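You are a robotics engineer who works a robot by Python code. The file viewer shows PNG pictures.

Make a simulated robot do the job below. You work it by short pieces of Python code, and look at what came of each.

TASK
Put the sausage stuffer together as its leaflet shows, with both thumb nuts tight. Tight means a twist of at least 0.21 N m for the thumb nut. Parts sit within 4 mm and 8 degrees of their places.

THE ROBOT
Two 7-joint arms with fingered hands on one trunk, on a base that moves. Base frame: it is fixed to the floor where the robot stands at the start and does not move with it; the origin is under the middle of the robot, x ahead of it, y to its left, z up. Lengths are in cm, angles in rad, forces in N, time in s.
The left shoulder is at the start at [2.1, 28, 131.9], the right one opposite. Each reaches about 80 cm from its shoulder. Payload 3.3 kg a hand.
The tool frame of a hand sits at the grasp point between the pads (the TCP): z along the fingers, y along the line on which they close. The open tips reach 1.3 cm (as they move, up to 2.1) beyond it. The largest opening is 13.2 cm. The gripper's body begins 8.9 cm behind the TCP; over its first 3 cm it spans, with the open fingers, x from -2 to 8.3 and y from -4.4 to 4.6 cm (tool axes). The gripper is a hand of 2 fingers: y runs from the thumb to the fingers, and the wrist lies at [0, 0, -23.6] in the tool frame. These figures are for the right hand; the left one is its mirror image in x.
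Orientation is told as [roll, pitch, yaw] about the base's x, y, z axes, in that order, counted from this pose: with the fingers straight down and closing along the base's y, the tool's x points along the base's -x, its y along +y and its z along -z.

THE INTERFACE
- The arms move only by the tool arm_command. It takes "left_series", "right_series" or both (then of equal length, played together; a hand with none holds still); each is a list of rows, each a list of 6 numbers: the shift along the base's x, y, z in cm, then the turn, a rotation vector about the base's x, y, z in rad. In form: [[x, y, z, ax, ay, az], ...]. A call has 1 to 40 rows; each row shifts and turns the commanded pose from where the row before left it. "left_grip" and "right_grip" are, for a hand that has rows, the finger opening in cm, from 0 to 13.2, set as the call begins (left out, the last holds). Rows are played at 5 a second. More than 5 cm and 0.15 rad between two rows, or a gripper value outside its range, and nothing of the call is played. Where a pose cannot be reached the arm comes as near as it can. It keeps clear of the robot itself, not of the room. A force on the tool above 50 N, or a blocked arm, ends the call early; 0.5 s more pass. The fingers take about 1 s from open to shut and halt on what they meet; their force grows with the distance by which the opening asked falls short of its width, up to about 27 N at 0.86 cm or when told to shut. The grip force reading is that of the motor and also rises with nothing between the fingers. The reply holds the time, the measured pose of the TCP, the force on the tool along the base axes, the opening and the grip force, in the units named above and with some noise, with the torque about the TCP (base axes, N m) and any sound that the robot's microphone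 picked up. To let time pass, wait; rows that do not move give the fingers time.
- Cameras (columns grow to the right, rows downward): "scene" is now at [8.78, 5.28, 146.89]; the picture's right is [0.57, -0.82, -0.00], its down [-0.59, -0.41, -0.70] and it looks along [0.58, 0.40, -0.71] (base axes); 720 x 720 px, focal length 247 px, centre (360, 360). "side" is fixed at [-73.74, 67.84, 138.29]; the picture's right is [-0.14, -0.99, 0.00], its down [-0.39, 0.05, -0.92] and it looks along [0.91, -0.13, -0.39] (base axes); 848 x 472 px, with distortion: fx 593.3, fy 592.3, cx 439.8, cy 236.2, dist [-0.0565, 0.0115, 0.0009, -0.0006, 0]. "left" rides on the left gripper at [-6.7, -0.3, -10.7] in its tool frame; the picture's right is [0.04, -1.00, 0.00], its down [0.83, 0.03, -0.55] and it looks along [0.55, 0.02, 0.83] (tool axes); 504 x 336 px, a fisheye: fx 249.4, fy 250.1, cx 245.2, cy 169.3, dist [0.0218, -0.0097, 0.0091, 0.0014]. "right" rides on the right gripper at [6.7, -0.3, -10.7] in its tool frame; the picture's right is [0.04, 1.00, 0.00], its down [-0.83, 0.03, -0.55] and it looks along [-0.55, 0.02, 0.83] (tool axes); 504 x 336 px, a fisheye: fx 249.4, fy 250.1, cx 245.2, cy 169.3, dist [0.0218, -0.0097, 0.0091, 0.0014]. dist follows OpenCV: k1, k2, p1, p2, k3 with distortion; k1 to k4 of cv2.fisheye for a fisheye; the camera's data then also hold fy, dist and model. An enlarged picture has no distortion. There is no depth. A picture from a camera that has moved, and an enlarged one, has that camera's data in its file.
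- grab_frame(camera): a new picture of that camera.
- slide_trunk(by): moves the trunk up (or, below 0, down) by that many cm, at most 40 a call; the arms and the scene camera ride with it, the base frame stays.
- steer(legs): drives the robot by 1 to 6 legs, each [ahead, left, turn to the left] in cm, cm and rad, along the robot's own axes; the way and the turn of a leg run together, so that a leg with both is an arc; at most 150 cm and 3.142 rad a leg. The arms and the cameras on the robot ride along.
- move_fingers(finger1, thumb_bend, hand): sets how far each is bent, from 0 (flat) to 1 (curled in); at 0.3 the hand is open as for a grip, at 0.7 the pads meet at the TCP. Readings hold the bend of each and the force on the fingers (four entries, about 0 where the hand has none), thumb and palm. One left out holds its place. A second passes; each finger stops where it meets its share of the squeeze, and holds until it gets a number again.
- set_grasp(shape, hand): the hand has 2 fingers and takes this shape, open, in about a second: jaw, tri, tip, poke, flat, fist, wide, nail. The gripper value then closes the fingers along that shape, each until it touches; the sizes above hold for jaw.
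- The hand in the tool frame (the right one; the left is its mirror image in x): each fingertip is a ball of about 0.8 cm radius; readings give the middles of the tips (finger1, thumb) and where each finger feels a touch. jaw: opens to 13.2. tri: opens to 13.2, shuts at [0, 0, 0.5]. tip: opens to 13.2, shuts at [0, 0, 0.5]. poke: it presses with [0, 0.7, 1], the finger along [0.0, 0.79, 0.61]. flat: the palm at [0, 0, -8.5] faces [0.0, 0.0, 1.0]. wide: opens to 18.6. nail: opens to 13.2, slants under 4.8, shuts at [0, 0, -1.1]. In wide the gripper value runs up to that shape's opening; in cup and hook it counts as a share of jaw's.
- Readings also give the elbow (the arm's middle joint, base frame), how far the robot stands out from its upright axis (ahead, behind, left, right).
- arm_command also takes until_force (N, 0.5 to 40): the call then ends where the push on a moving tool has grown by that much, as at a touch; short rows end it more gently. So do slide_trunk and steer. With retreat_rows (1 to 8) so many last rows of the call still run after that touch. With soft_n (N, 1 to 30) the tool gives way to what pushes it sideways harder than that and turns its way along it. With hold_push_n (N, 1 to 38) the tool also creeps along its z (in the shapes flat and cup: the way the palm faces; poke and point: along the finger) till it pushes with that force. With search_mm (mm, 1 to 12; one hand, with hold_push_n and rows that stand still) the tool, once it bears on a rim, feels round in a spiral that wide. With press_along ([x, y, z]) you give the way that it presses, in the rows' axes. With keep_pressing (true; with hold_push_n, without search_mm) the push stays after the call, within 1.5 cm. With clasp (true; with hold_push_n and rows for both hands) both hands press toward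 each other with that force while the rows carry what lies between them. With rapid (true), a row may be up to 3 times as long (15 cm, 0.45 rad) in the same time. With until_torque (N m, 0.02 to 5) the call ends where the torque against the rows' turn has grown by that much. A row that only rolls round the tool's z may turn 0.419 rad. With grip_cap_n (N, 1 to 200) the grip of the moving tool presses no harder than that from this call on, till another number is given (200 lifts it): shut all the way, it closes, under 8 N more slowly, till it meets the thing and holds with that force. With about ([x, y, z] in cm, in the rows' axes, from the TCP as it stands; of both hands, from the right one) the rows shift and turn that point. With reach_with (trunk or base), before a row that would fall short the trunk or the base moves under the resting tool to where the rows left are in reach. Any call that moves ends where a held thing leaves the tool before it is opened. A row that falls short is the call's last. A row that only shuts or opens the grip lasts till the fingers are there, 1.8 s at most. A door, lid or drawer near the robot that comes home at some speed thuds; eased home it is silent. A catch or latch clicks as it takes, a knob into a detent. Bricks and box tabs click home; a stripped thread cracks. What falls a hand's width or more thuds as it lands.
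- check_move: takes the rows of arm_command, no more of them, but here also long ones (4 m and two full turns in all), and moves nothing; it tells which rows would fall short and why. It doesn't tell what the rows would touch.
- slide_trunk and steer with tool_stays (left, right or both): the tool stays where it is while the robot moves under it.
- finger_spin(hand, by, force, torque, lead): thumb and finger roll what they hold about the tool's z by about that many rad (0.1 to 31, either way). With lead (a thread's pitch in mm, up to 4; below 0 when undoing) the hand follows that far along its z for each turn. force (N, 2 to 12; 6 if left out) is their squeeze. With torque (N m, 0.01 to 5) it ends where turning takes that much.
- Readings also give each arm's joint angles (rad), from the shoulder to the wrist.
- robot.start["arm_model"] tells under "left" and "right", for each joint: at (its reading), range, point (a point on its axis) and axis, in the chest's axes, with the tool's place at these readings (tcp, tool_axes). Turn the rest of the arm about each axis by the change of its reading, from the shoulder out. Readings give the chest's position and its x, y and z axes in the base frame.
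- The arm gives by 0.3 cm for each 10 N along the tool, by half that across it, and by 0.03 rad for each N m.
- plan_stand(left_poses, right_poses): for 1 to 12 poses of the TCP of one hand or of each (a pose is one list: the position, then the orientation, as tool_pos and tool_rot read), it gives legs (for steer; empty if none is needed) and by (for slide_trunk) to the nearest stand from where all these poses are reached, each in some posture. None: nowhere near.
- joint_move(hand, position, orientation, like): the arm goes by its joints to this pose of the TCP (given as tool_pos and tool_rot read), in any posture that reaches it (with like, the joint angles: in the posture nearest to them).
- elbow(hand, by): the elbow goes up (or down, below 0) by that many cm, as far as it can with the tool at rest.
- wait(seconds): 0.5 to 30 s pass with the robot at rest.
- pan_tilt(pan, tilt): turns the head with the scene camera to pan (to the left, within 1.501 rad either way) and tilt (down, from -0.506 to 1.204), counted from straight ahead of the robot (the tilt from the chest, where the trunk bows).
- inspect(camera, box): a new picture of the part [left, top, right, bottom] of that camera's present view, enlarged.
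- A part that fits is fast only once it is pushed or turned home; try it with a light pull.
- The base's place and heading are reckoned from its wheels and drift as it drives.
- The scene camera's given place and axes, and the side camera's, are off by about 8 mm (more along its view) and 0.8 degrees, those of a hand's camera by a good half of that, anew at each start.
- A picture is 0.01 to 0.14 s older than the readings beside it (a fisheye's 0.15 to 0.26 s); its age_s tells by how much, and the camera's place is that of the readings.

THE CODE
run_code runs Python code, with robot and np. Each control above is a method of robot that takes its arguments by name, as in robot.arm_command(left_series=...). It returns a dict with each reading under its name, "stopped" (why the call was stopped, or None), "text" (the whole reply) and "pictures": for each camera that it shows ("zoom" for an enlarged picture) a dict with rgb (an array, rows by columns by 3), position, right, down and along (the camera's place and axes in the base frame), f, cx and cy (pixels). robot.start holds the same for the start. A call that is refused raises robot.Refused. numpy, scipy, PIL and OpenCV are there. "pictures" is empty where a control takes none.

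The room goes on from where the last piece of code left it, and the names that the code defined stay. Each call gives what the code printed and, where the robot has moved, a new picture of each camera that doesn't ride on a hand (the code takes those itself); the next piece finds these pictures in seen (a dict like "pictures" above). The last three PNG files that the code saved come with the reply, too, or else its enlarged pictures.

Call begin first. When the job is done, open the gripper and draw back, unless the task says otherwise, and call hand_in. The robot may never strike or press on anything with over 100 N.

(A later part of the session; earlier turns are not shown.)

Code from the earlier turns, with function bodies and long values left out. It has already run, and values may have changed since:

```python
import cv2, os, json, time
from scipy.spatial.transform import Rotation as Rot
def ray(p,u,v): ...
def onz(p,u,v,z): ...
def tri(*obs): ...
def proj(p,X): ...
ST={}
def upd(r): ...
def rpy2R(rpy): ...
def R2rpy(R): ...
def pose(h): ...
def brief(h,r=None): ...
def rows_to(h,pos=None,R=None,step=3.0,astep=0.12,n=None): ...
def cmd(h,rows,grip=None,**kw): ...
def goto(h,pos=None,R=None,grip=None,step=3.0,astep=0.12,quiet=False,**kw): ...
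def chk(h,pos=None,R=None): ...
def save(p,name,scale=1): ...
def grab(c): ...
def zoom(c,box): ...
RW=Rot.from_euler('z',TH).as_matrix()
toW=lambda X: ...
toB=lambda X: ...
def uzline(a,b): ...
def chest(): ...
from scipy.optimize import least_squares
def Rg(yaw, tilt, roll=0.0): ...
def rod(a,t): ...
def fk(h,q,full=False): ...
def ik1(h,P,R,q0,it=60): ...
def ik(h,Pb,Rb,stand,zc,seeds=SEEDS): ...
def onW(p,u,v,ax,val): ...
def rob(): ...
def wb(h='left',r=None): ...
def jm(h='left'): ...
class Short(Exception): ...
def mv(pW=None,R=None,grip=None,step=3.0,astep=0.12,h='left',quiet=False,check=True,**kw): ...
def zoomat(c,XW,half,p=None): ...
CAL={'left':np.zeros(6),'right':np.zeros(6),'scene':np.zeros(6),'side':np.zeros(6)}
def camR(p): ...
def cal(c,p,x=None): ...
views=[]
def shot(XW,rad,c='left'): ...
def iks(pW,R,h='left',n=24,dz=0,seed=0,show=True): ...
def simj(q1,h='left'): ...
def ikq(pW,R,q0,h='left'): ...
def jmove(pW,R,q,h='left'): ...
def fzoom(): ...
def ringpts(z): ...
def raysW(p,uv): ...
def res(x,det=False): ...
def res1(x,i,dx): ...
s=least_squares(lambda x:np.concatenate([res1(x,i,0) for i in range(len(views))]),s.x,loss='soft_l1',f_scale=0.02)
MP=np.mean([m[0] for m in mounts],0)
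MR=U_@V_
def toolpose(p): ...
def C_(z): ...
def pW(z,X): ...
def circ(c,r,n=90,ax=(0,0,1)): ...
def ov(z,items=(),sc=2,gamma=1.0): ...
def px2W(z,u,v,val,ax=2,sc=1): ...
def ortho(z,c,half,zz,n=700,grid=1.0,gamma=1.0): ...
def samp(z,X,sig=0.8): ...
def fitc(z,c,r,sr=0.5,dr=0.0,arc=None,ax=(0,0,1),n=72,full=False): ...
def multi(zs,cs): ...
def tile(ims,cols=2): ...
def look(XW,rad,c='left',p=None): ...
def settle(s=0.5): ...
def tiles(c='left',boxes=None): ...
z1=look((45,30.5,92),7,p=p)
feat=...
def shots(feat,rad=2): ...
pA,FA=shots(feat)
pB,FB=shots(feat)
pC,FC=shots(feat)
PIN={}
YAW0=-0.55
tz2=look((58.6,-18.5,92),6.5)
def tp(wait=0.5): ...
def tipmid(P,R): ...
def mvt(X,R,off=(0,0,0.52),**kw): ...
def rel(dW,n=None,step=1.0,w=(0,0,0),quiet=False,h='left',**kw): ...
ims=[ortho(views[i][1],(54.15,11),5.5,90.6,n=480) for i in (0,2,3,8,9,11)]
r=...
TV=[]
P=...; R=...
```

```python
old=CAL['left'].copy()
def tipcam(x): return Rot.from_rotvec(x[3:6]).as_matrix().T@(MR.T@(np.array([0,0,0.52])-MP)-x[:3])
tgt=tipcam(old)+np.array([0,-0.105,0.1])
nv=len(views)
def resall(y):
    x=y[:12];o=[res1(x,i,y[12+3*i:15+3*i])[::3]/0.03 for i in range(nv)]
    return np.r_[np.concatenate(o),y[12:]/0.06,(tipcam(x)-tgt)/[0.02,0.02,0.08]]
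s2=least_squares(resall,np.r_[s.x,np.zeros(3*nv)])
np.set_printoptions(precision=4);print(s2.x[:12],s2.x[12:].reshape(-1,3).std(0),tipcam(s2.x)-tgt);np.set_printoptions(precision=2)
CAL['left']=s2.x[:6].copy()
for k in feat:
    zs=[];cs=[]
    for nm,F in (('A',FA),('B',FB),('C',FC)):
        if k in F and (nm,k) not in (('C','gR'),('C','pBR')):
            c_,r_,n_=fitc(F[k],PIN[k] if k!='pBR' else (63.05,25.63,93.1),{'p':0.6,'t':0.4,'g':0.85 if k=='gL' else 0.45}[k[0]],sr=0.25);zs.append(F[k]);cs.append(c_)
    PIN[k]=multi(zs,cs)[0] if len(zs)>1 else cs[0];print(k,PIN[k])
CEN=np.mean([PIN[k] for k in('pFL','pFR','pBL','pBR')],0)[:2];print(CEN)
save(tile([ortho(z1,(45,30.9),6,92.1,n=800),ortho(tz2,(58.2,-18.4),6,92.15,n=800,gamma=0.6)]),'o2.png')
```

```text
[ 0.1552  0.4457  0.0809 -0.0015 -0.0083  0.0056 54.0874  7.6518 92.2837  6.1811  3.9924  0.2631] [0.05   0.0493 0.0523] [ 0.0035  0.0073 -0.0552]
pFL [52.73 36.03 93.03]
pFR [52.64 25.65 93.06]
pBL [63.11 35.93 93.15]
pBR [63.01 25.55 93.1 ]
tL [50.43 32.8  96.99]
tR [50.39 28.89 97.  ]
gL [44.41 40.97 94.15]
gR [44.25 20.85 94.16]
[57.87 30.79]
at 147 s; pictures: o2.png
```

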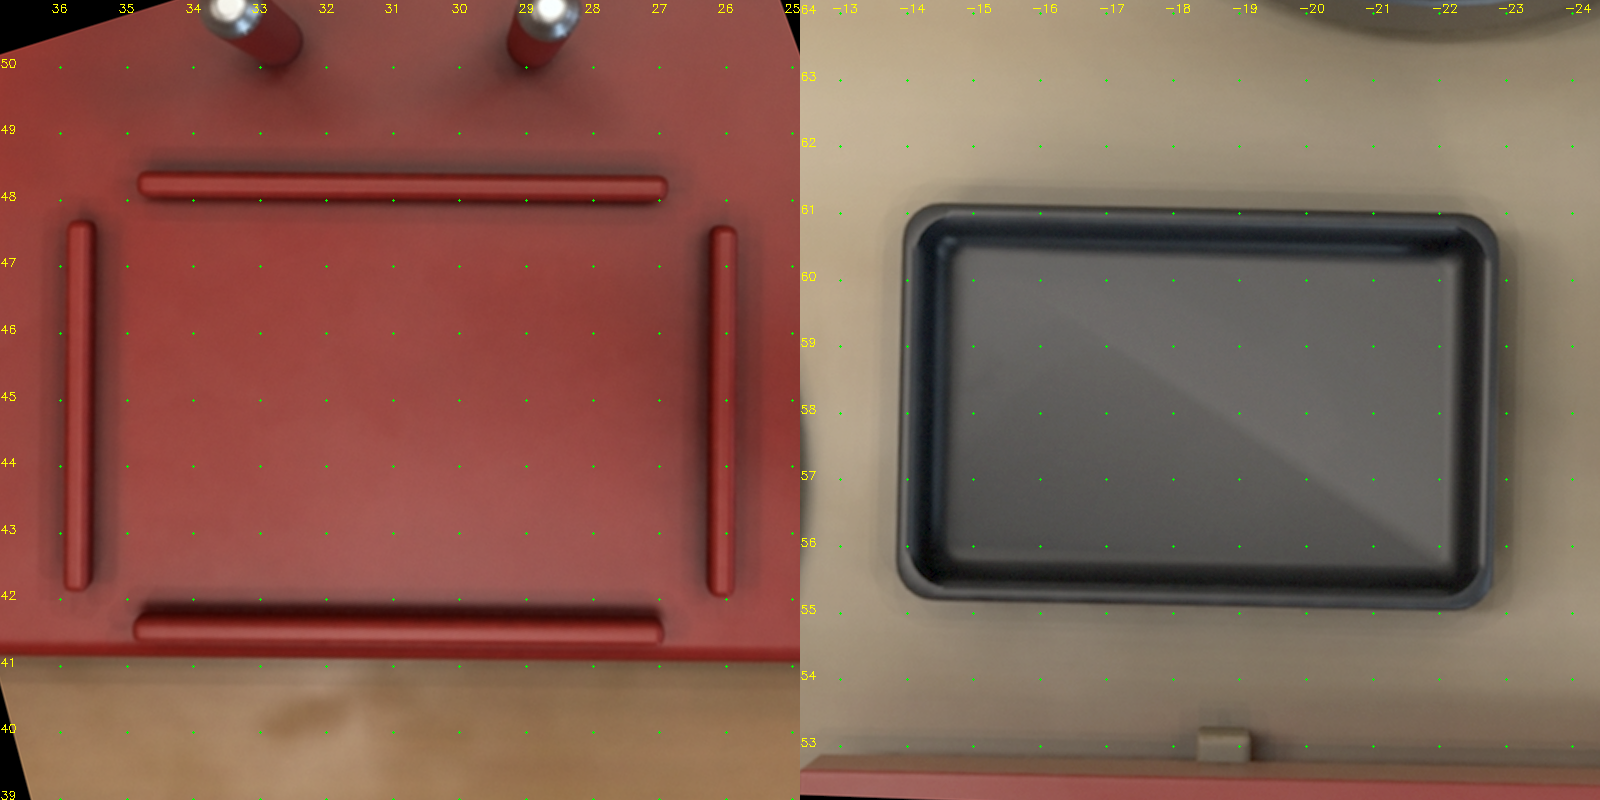

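```python
def rectpts(a,b,m=0.7,n=14,sides='FBLR'):
    P=[];N=[]
    for t in np.linspace(-1,1,n):
        for k,p_,n_ in (('B',[a,t*(b-m)],[1,0]),('F',[-a,t*(b-m)],[-1,0]),('L',[t*(a-m),b],[0,1]),('R',[t*(a-m),-b],[0,-1])):
            if k in sides:P.append(p_);N.append(n_)
    return np.array(P,float),np.array(N,float)
def place2(P,x,zz,N=None):
    c_,s_=np.cos(np.radians(x[2])),np.sin(np.radians(x[2]));M=np.array([[c_,-s_],[s_,c_]])
    X=np.c_[P@M.T+x[:2],np.full(len(P),zz)]
    return X if N is None else (X,np.c_[N@M.T,np.zeros(len(P))])
def fitshape(z,P,N,x0,zz,w=0.3,pol=0):
    "x=(u,v,yaw deg,grow); pol +1: brighter outside"
    x=np.r_[x0,0.][:4].astype(float);pix=np.linalg.norm(toB([x[0],x[1],zz])-z['position'])/z['f']
    for ww in (w,max(3*pix,w/3)):
        X,NN=place2(P,x,zz,N);s_=x[3]+np.linspace(-ww,ww,41);Y=X[:,None]+NN[:,None]*s_[None,:,None]
        A,ok=samp(z,Y+NN[:,None]*pix);B,_=samp(z,Y-NN[:,None]*pix)
        G=(np.linalg.norm(A-B,axis=-1) if pol==0 else pol*(A-B).sum(-1))*ok
        i=G.argmax(1);good=(i>0)&(i<40)&(G.max(1)>0.2);E=Y[np.arange(len(P)),i]
        def f(y):
            X2,N2=place2(P,y,zz,N);return (((E-X2)*N2).sum(1)-y[3])[good]
        t=least_squares(f,x,loss='cauchy',f_scale=pix);x=t.x
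    return x,int((np.abs(t.fun)<1.5*pix).sum())
TRP,TRN=rectpts(3,4.5)
mv((57,-12,102),Rg(-1,30),grip=10.2)
mvt((58.1,-18.2,98),Rg(-1,30));jm()
P,R=tp();z=look((58.1,-18.3,92.1),6)
x,n=fitshape(z,TRP,TRN,[58.1,-18.3,-1],92.1,pol=1);print(x,n,tipmid(P,R),ST['left_width'])
save(ov(z,[place2(TRP,x,92.1)]),'o.png');save(grab('left'),'l.png',2)
```

```text
t 148.7 W [ 56.76 -12.14 101.89] roll,tilt,yaw [ 0.06 29.85 -0.74] F [-0.2 -0.2 -0.1] M [-0.06 -0.02  0.03] w 9.95 gf 0.1 stop: None
t 150.4 W [ 58.13 -18.3   98.58] roll,tilt,yaw [-0.06 29.97 -0.8 ] F [-0.6 -0.4  0.1] M [ 0.03 -0.   -0.01] w 9.98 gf 0.1 stop: None
q [ 0.52  0.1  -0.85  1.2   0.26 -1.34  2.64] margin [1.67 0.5  1.71 1.16 1.21 0.67 0.36] elbow [ 35.6    6.87 122.78] chest z 147.24
[ 58.13 -18.25  -1.08  -0.02] 49 [ 58.3  -18.12  97.98] 9.98
at 151 s; pictures: scene, side, o.png, l.png
```

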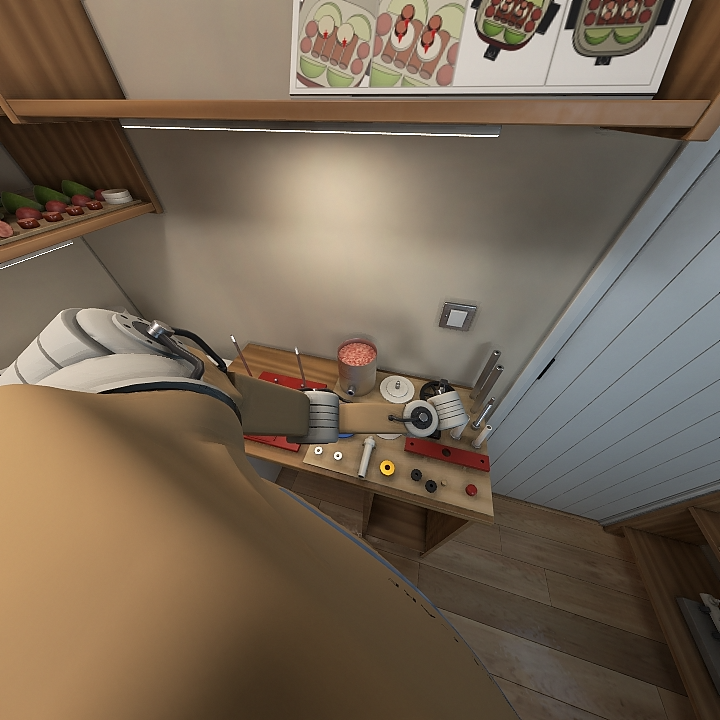

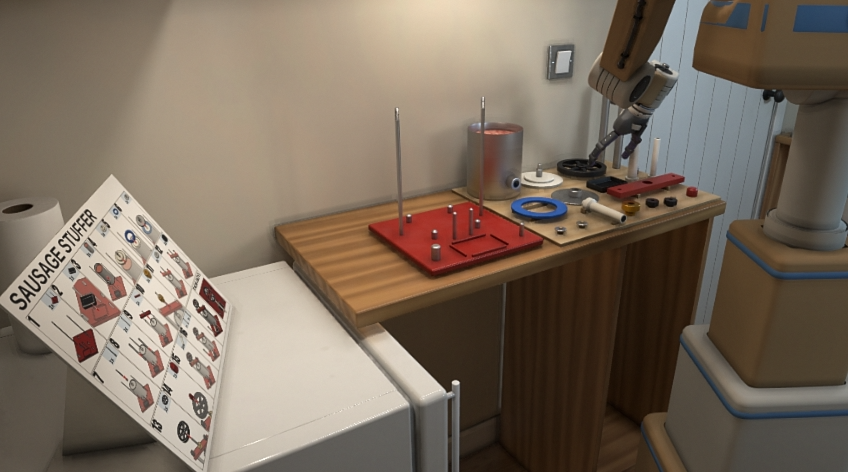

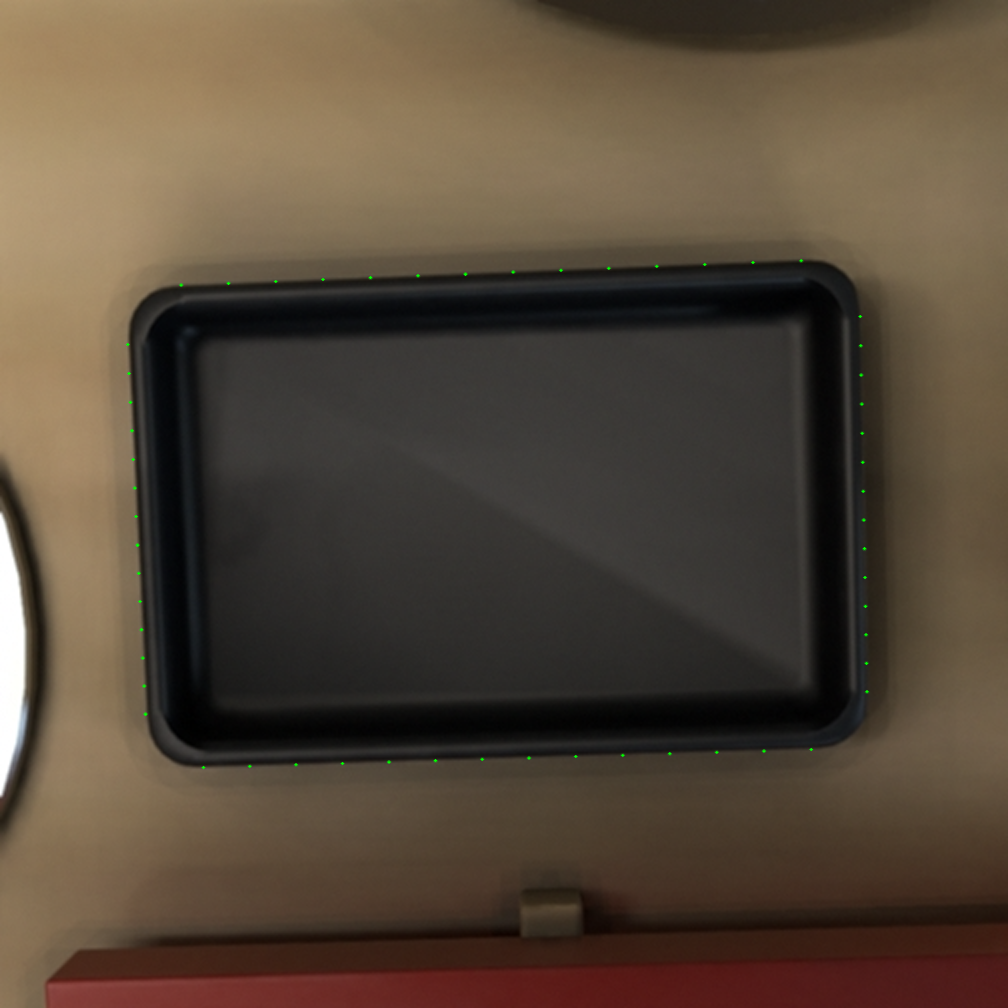

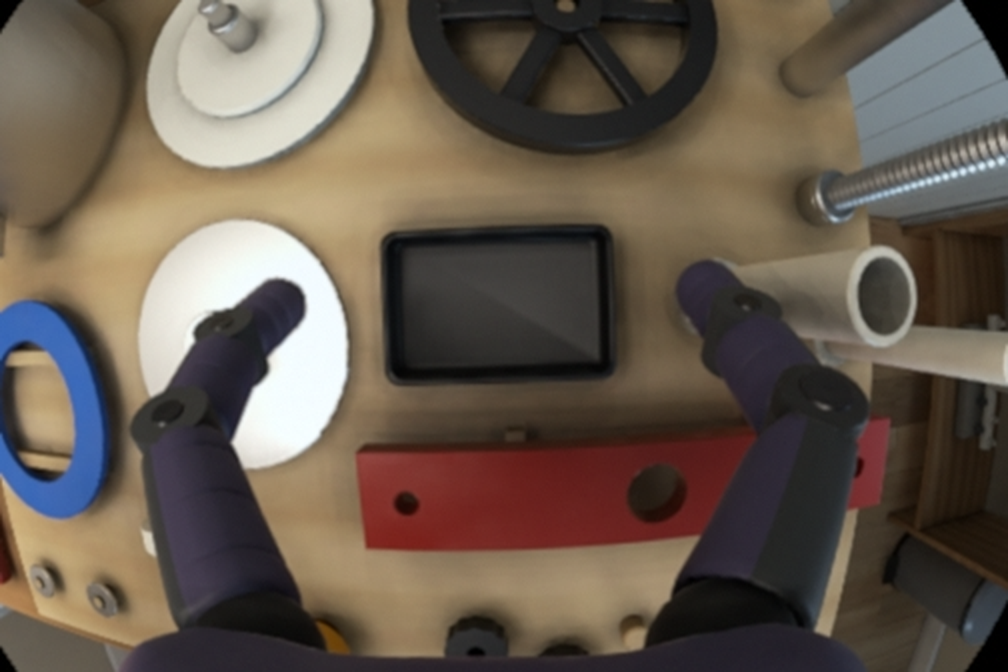

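```python
mv((57,-10,100),Rg(-1,30));mv((52,-2,99),Rg(-20,35))
settle();p=grab('left');za=look((58.1,-15,91.5),3.5,p=p);zb=look((57.3,-6.3,91.3),7.5,p=p)
c_,r_,n_=fitc(zb,(57.3,-6.4,91.2),6.1,sr=0.6,dr=0.2);print(c_,r_,n_)
zs=look((58,-12,91.5),5,c='side')
save(tile([ov(za,[place2(TRP,x,92.1),place2(TRP,x,90.85),circ(c_,r_),circ(c_-[0,0,0.35],r_)],gamma=0.6),cv2.resize(zs['rgb'],None,fx=1.2,fy=1.2)]),'o.png')
```

```text
t 152.0 W [ 57.    -9.91 100.05] roll,tilt,yaw [-0.4  30.02 -1.38] F [ 0.7 -0.2 -0.2] M [-0.01  0.    0.03] w 9.98 gf 0.0 stop: None
t 153.4 W [51.99 -1.86 98.81] roll,tilt,yaw [  0.4   34.72 -19.88] F [ 0.5 -0.2  1. ] M [-0.02  0.01 -0.02] w 9.98 gf 0.0 stop: None
[57.14 -6.42 91.2 ] 5.832 32
at 154 s; pictures: scene, side
```

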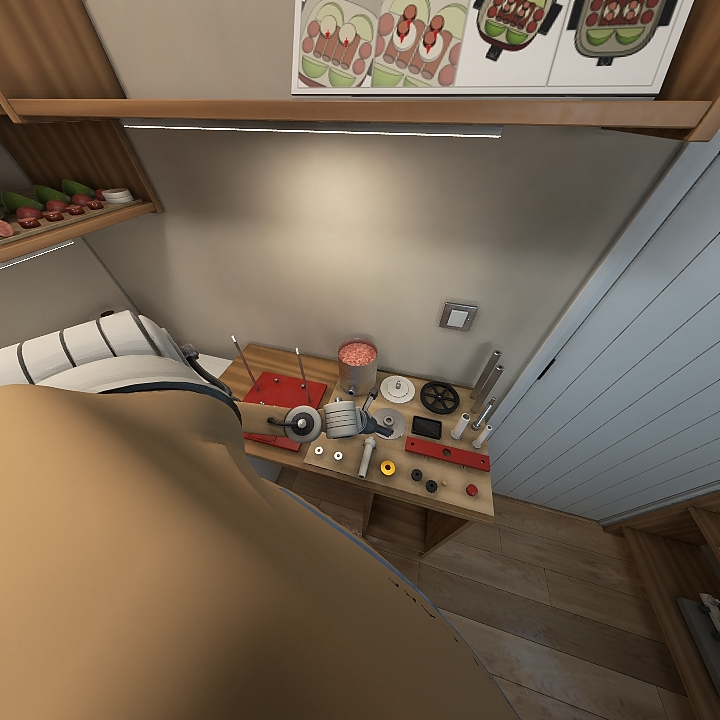

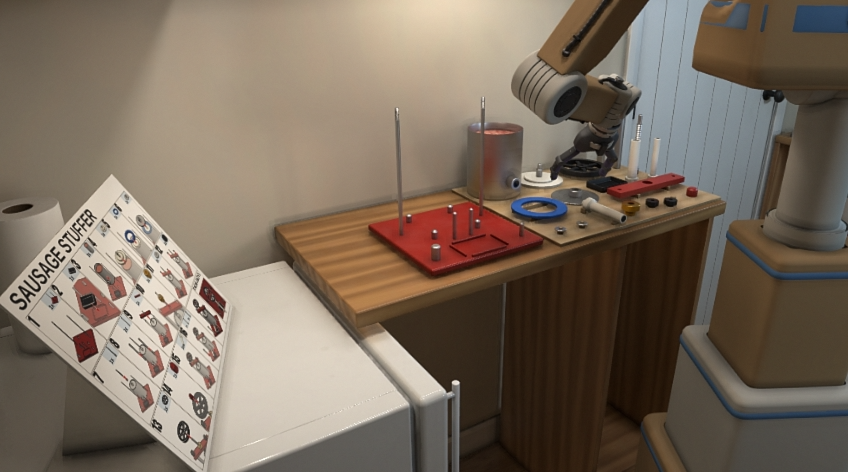

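View /workdir/runs/start0/o.png

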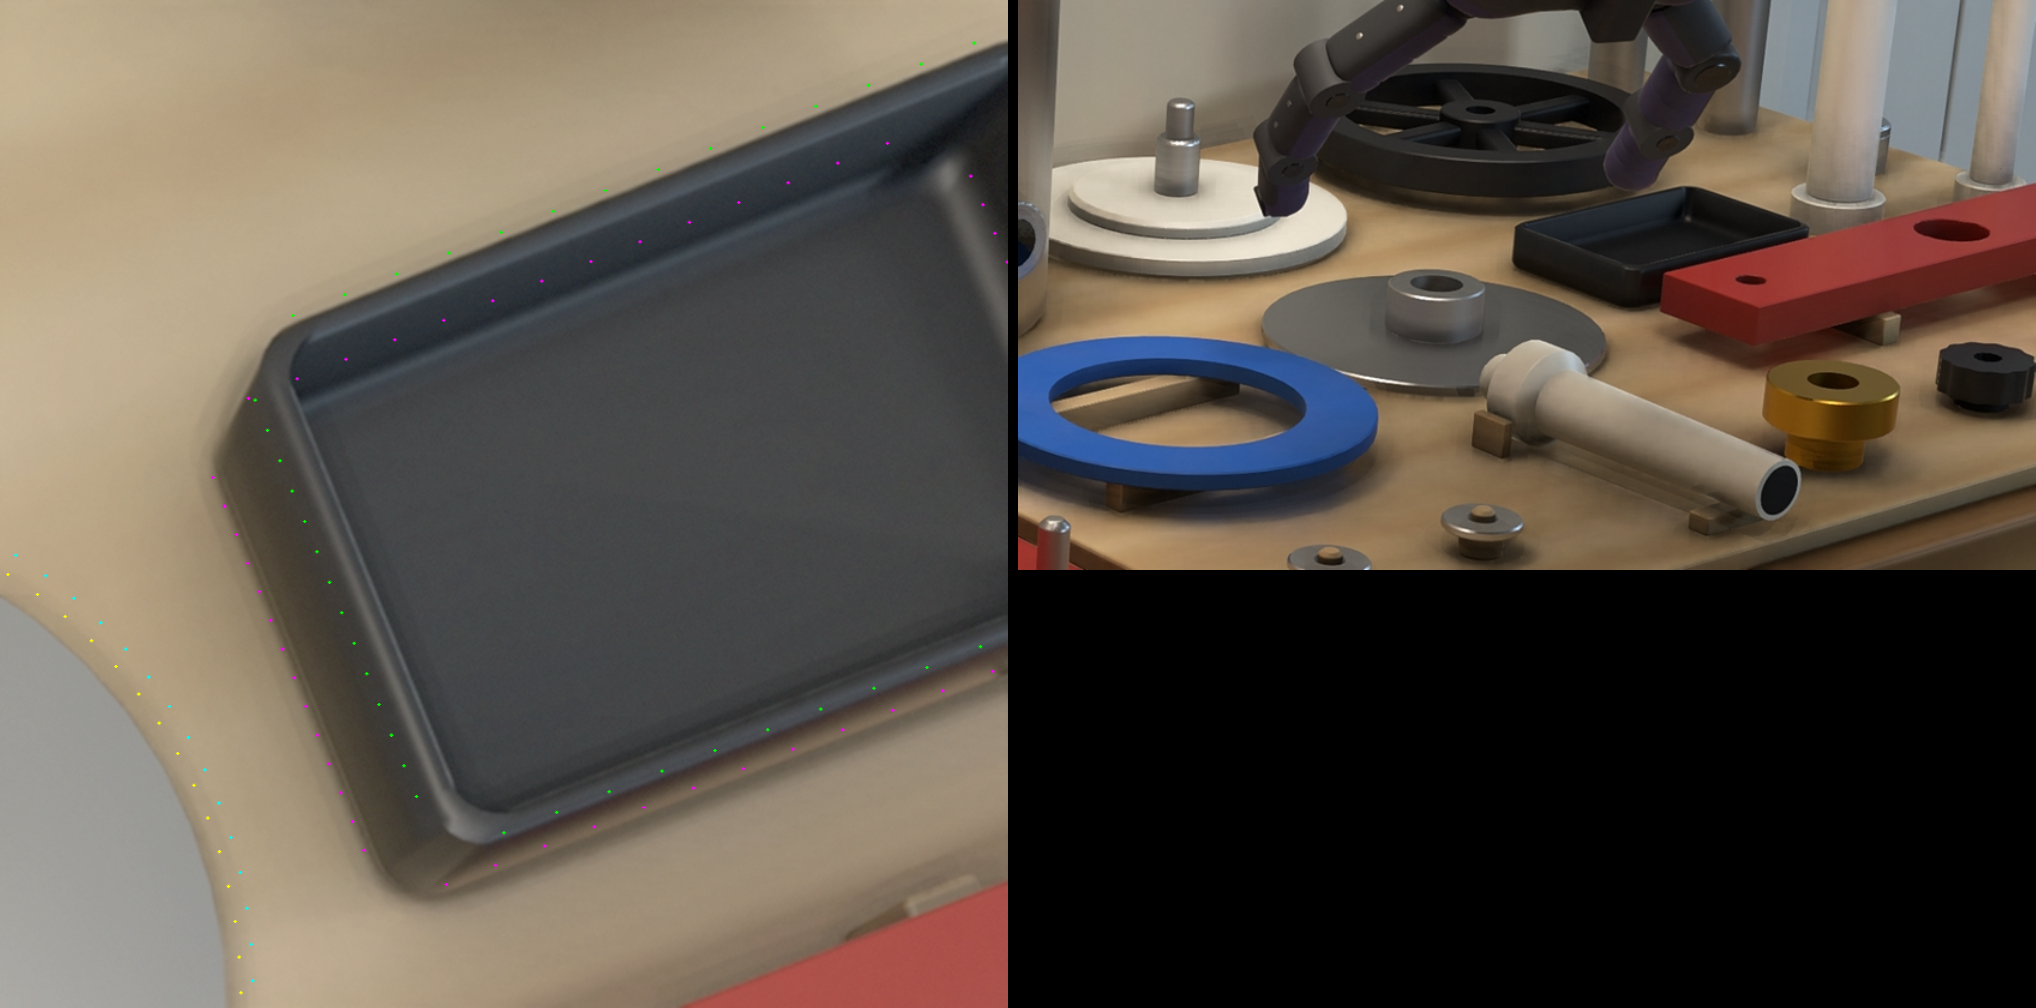

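```python
_save=save
def save(p,name,scale=1):
    a=p['rgb'] if isinstance(p,dict) else p
    _save(a,name,min(scale,1900/max(a.shape[:2])))
def fine(X,R=None,off=(0,0,0.52),tol=0.06,it=3,**kw):
    "bring tool point off to X by camera-pose feedback"
    for i in range(it):
        P,Rc=tp();d=np.array(X,float)-(P+Rc@np.array(off));w=np.zeros(3) if R is None else Rot.from_matrix(RW.T@R@Rc.T).as_rotvec()
        if np.linalg.norm(d)<tol and np.linalg.norm(w)<0.004: break
        if R is not None: d=np.array(X,float)-(P+RW.T@R@np.array(off))
        r=rel(d,w=w,quiet=True,**kw)
        if r['stopped']: break
    else: P,Rc=tp()
    return P,Rc
def grip(w,cap=None,n=7,**kw):
    if cap is not None: kw['grip_cap_n']=cap
    r=cmd('left',[[0]*6]*n,w,**kw);wb('left',r);print('  fingers',r['left_finger forces'],r['left_fingertips']);return r
mv((57,-12,101),Rg(-1,30),quiet=True)
mvt((58.1,-18.25,96),Rg(-1,30),quiet=True)
P,R=fine((58.13,-18.25,94),Rg(-1.08,30));z=look((58.1,-18.3,92.1),6)
x,n=fitshape(z,TRP,TRN,x,92.1,pol=1);print(x,n,tipmid(P,R))
r=rel(np.r_[x[:2],92.0]-(P+R@[0,0,0.52]),step=0.25,until_force=1.8)
P,R=tp();print(tipmid(P,R));save(grab('left'),'l.png',2)
```

```text
[ 58.22 -18.33  -1.02   0.01] 56 [ 58.19 -18.49  94.02]
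t 164.2 W [ 58.08 -18.12  92.56] roll,tilt,yaw [ 0.06 29.62 -1.03] F [ 0.3 -1.3  0.8] M [ 0.06 -0.01  0.02] w 9.94 gf 0.1 stop: None
[ 58.17 -18.17  92.01]
at 165 s; pictures: scene, side, l.png
```

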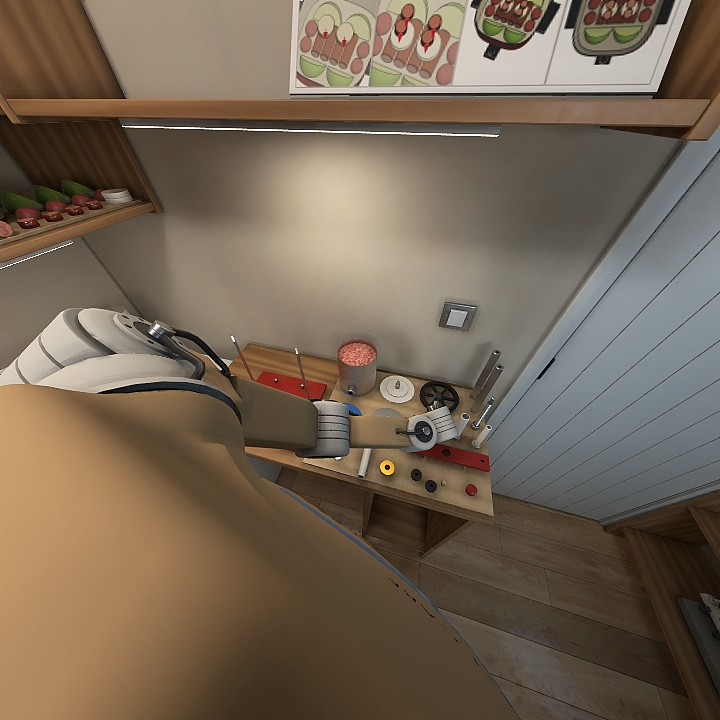

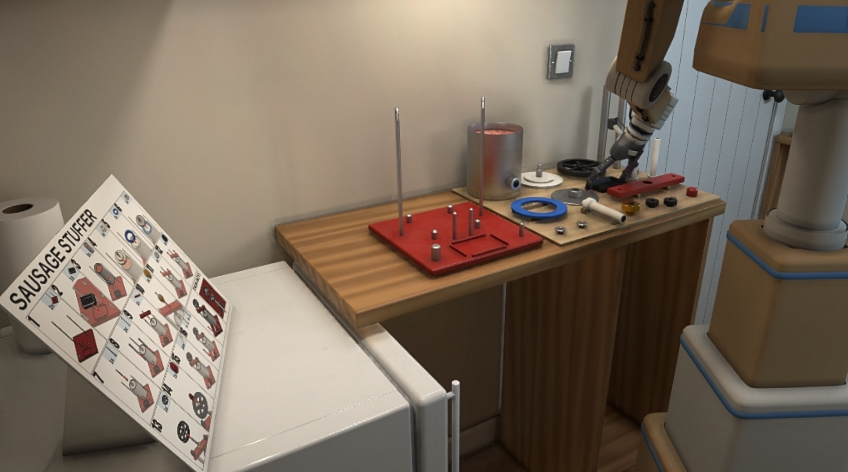

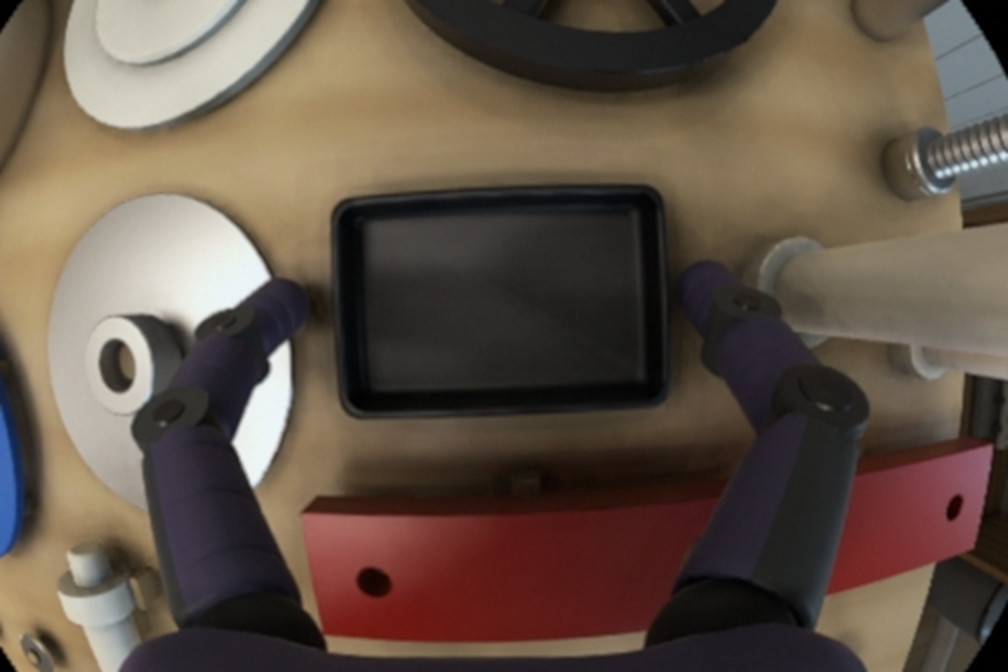

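```python
rel((0,-0.1,-0.1),quiet=True)
grip(7.5,10)
P0_,R0_=tp();z=look((58.1,-18.3,92.1),6);x0,n=fitshape(z,TRP,TRN,x,92.1,pol=1);print(x0,n,tipmid(P0_,R0_))
rel((0,0.2,3),step=0.6)
P,R=tp();dz=P[2]-P0_[2];z=look(tipmid(P,R),6);x1,n=fitshape(z,TRP,TRN,x0+[0,0.2,0,0],92.1+dz,pol=1);print(x1,n,tipmid(P,R))
zs=look(tipmid(P,R),5,c='side')
save(tile([ov(z,[place2(TRP,x1,92.1+dz)],gamma=0.6),zs['rgb']]),'o.png')
```

```text
t 167.1 W [ 58.   -18.02  92.25] roll,tilt,yaw [ 0.   29.62 -1.03] F [ 0.1 -0.1  0.5] M [0.05 0.01 0.01] w 8.41 gf 9.9 stop: None
  fingers [9.2, 0.0, 0.1, 0.1, 9.2, 0.1] [[0.04, 4.9, 0.63], [0.01, -5.23, 0.54]]
[ 58.23 -18.23  -0.9    0.  ] 52 [ 58.33 -18.31  91.79]
t 169.2 W [ 57.92 -18.05  95.4 ] roll,tilt,yaw [-0.11 29.62 -1.03] F [ 0.7 -0.2  0. ] M [-0.01 -0.01  0.02] w 8.41 gf 9.9 stop: None
[ 58.18 -18.04  -0.92   0.01] 45 [ 58.27 -18.13  94.67]
at 170 s; pictures: scene, side, o.png
```

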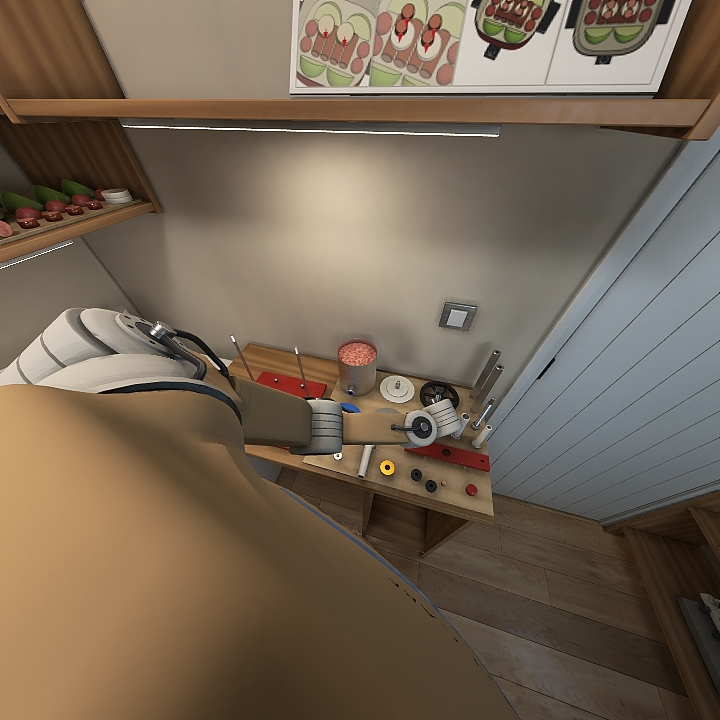

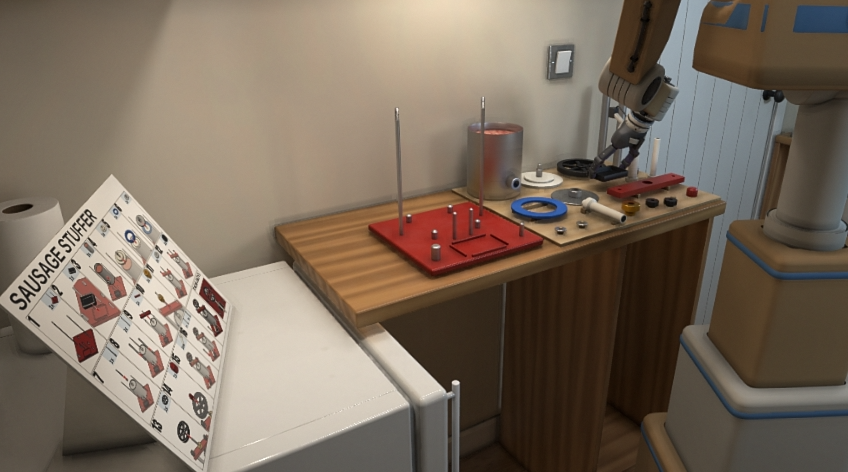

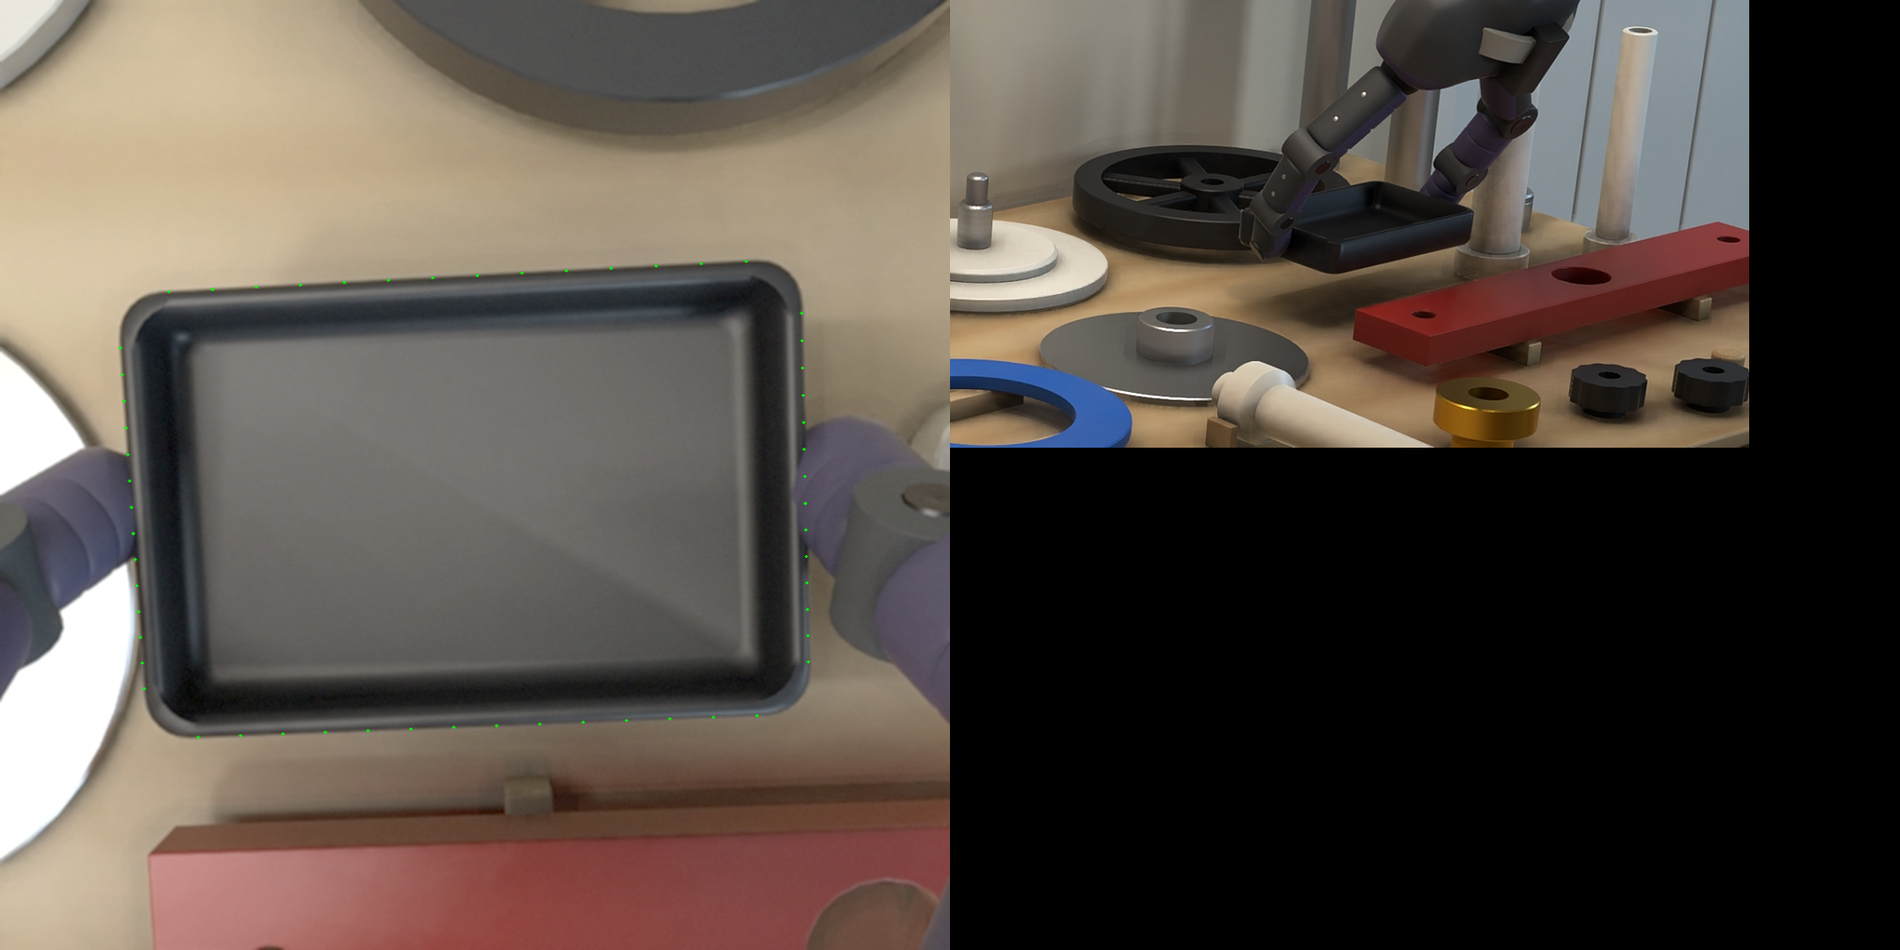

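```python
held=R.T@(np.r_[x1[:2],92.1+dz]-P);heldyaw=x1[2]-np.degrees(np.arctan2(-R[0,1],R[1,1]));print(held,heldyaw)
Rt=Rg(YAW0-heldyaw,29.6)
mvt((57,-15,101),Rt,held,step=2)
mvt((50,3,101),Rt,held,step=2.5);jm()
mvt((46,20,101),Rt,held,step=2.5);jm()
mvt((44.85,30.9,101),Rt,held,step=2.5);jm()
mvt((44.85,30.9,96),Rt,held,step=1.5);jm()
P,R=tp();z=look((45,30.9,93),7);X=P+R@held;x1,n=fitshape(z,TRP,TRN,[X[0],X[1],YAW0],X[2],pol=1);print(X,x1,n)
save(ov(z,[place2(TRP,x1,X[2])],gamma=0.7),'o.png')
```

```text
[-0.04 -0.08  0.27] 0.24143881299119818
t 171.1 W [ 56.9  -14.68 101.31] roll,tilt,yaw [-0.   29.51 -0.8 ] F [ 0.4  0.2 -0.5] M [ 0.01 -0.04  0.  ] w 8.41 gf 9.5 stop: None
t 173.8 W [ 49.93   2.79 101.25] roll,tilt,yaw [-0.11 29.51 -0.69] F [-0.1 -0.5 -0.3] M [ 0.03  0.01 -0.01] w 8.41 gf 9.9 stop: None
q [ 0.05  0.76 -0.94  2.1   0.65 -1.47  2.53] margin [1.2  1.16 1.62 0.41 0.82 0.54 0.47] elbow [ 33.21  28.39 124.69] chest z 147.34
t 176.4 W [ 45.82  20.24 101.25] roll,tilt,yaw [-0.06 29.91 -0.8 ] F [-0.   0.2 -0.7] M [ 0.08 -0.   -0.01] w 7.39 gf 0.1 stop: stopped in row 8 (left hand): the held thing left the tool; the commanded pose is now the measured one
q [-0.92  0.56  0.27  2.25 -0.25 -0.97  2.73] margin [0.24 0.97 2.3  0.26 1.22 1.04 0.27] elbow [ 15.01  37.26 130.46] chest z 147.28
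t 177.1 W [ 45.81  20.23 101.21] roll,tilt,yaw [-0.06 29.85 -0.63] F [-1.  1.  1.] M [0.01 0.01 0.01] w 7.39 gf 0.0 stop: stopped in row 1 (left hand): the held thing left the tool; the commanded pose is now the measured one
q [-0.91  0.55  0.27  2.25 -0.26 -0.97  2.72] margin [0.24 0.95 2.29 0.26 1.21 1.04 0.28] elbow [ 14.48  36.79 130.32] chest z 147.29
t 179.7 W [44.8  30.93 96.16] roll,tilt,yaw [-0.06 29.97 -0.69] F [-1.5 -0.1  0.3] M [0.   0.03 0.  ] w 7.39 gf 0.1 stop: None
q [-0.92  0.32  0.62  1.91 -0.5  -0.56  2.48] margin [0.23 0.72 1.94 0.61 0.97 1.45 0.52] elbow [  9.61  33.86 129.29] chest z 147.23
[44.89 30.67 95.86] [44.74 30.65 -0.84 -0.13] 27
at 180 s; pictures: scene, side, o.png
```

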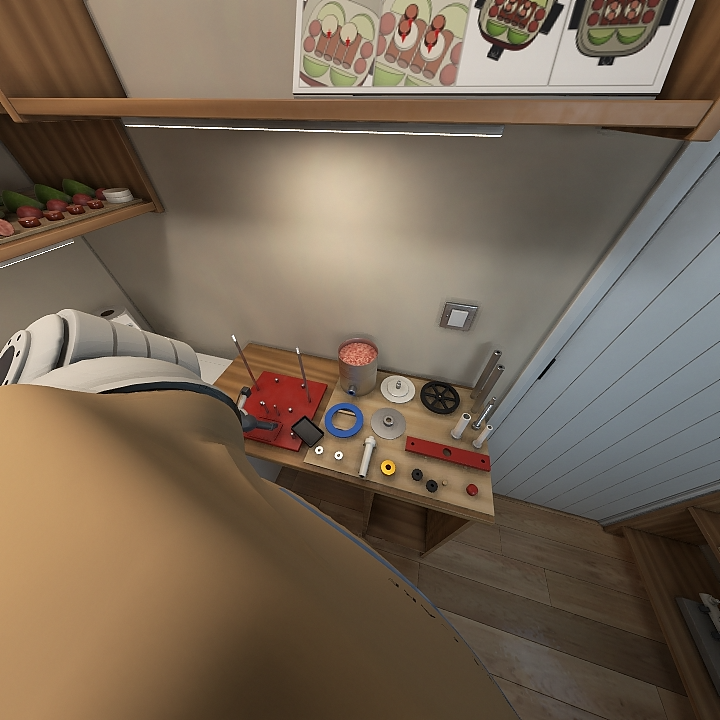

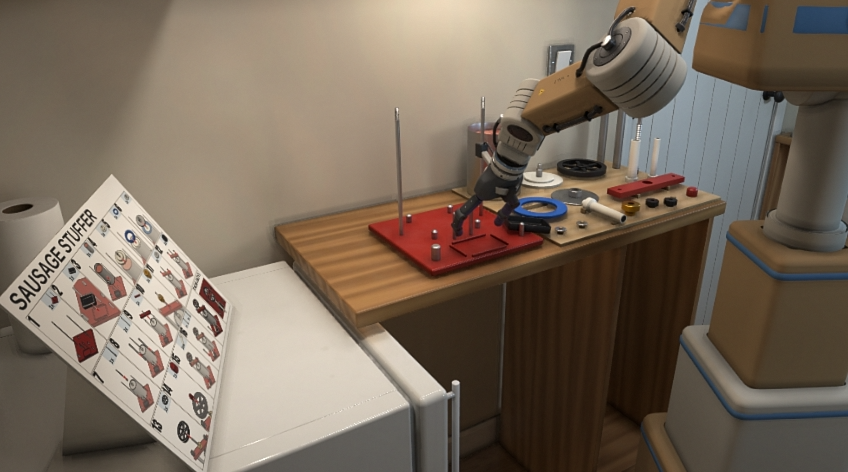

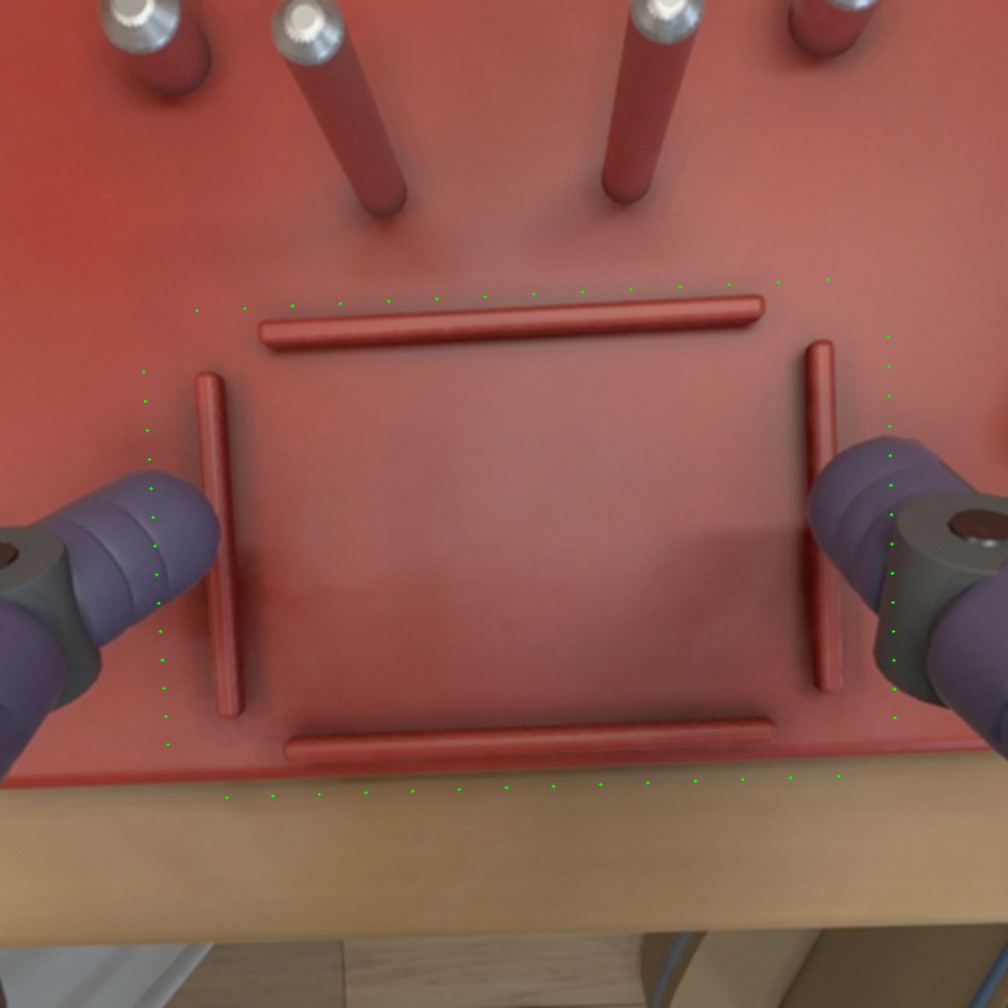

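```python
def mv(pW=None,R=None,grip=None,step=3.0,astep=0.12,h='left',quiet=False,check=True,**kw):
    rows=rows_to(h,None if pW is None else toB(pW),R,step,astep)
    if check:
        t=robot.check_move(**{h+'_series':rows[:40]})['text']
        if 'every row is in reach' not in t: raise Short(t.split('\n')[0])
    while rows:
        r=cmd(h,rows[:40],grip,**kw); rows=rows[40:]
        if r['stopped']: break
    if not quiet or r['stopped']: wb(h,r)
    for l in r['text'].split('\n'):
        if 'sound' in l or 'heard' in l: print(l)
    if r['stopped'] and 'until_force' not in kw: raise Short(r['stopped'])
    return r
mv((45,30,103),Rg(0,28));mv((46,19,104),Rg(0,20),grip=12);jm();settle()
z=look((45,18,93),8);zs=look((45,18,93),5,c='side');zc=look((45,18,93),5,c='scene')
save(tile([ortho(z,(45,18),7,93,n=900,gamma=0.7),tile([zs['rgb'],cv2.resize(zc['rgb'][150:570],None,fx=1,fy=1)],1)]),'o.png')
```

```text
t 181.2 W [ 45.08  30.26 102.94] roll,tilt,yaw [ 0.   27.67 -0.17] F [ 0.9 -0.4 -0.5] M [-0.03 -0.03 -0.04] w 7.39 gf 0.2 stop: None
Traceback (most recent call last):
  File "code42", line 15, in <module>
    mv((45,30,103),Rg(0,28));mv((46,19,104),Rg(0,20),grip=12);jm();settle()
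                             ~~^^^^^^^^^^^^^^^^^^^^^^^^^^^^^^
  File "code42", line 6, in mv
    if 'every row is in reach' not in t: raise Short(t.split('\n')[0])
                                         ^^^^^^^^^^^^^^^^^^^^^^^^^^^^^
Short: left hand would fall short: row 2, 3, 4 (row 2: joint 5, 7 at its end (1 is at the shoulder); short by 1.7 cm and 0.017 rad; another posture of the arm reaches the last pose; with reach_with the robot looks for a place from which the rows are in reach)
at 181 s; pictures: scene, side
```

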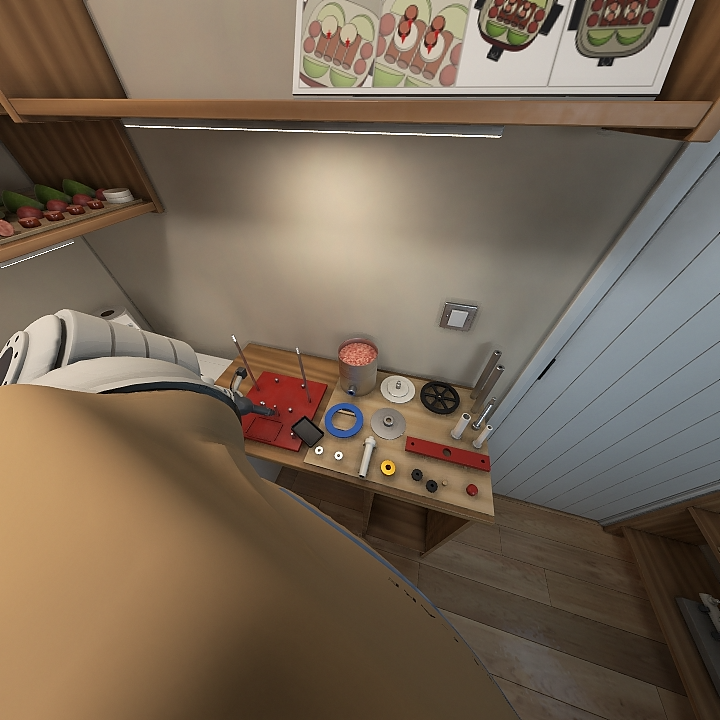

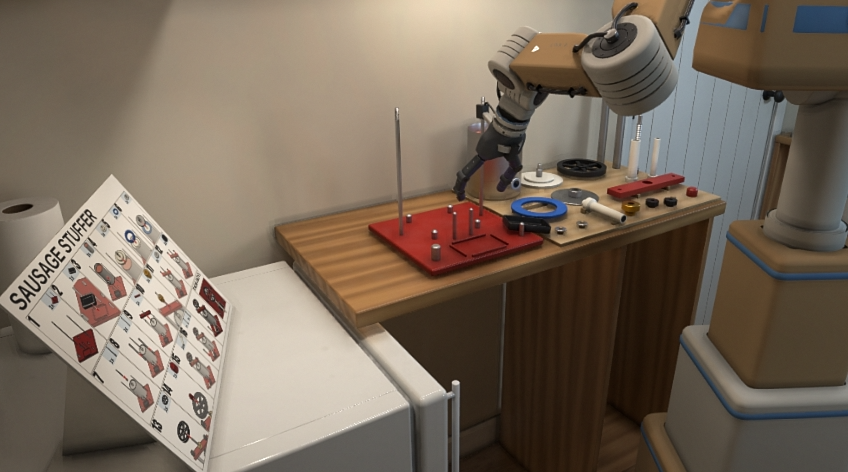

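```python
jm();settle()
z=look((47,18,93),8);zs=look((47,18,93),5,c='side');zc=look((47,18,93),5,c='scene')
save(tile([ortho(z,(47,18),7,93,n=900,gamma=0.7),tile([zs['rgb'],cv2.resize(zc['rgb'][150:570],None,fx=1,fy=1)],1)]),'o.png')
```

```text
q [-0.9   0.33  0.89  2.15 -0.98 -0.7   2.83] margin [0.25 0.73 1.68 0.36 0.49 1.31 0.17] elbow [ 10.55  34.19 129.31] chest z 147.3
at 182 s; pictures: scene, side, o.png
```

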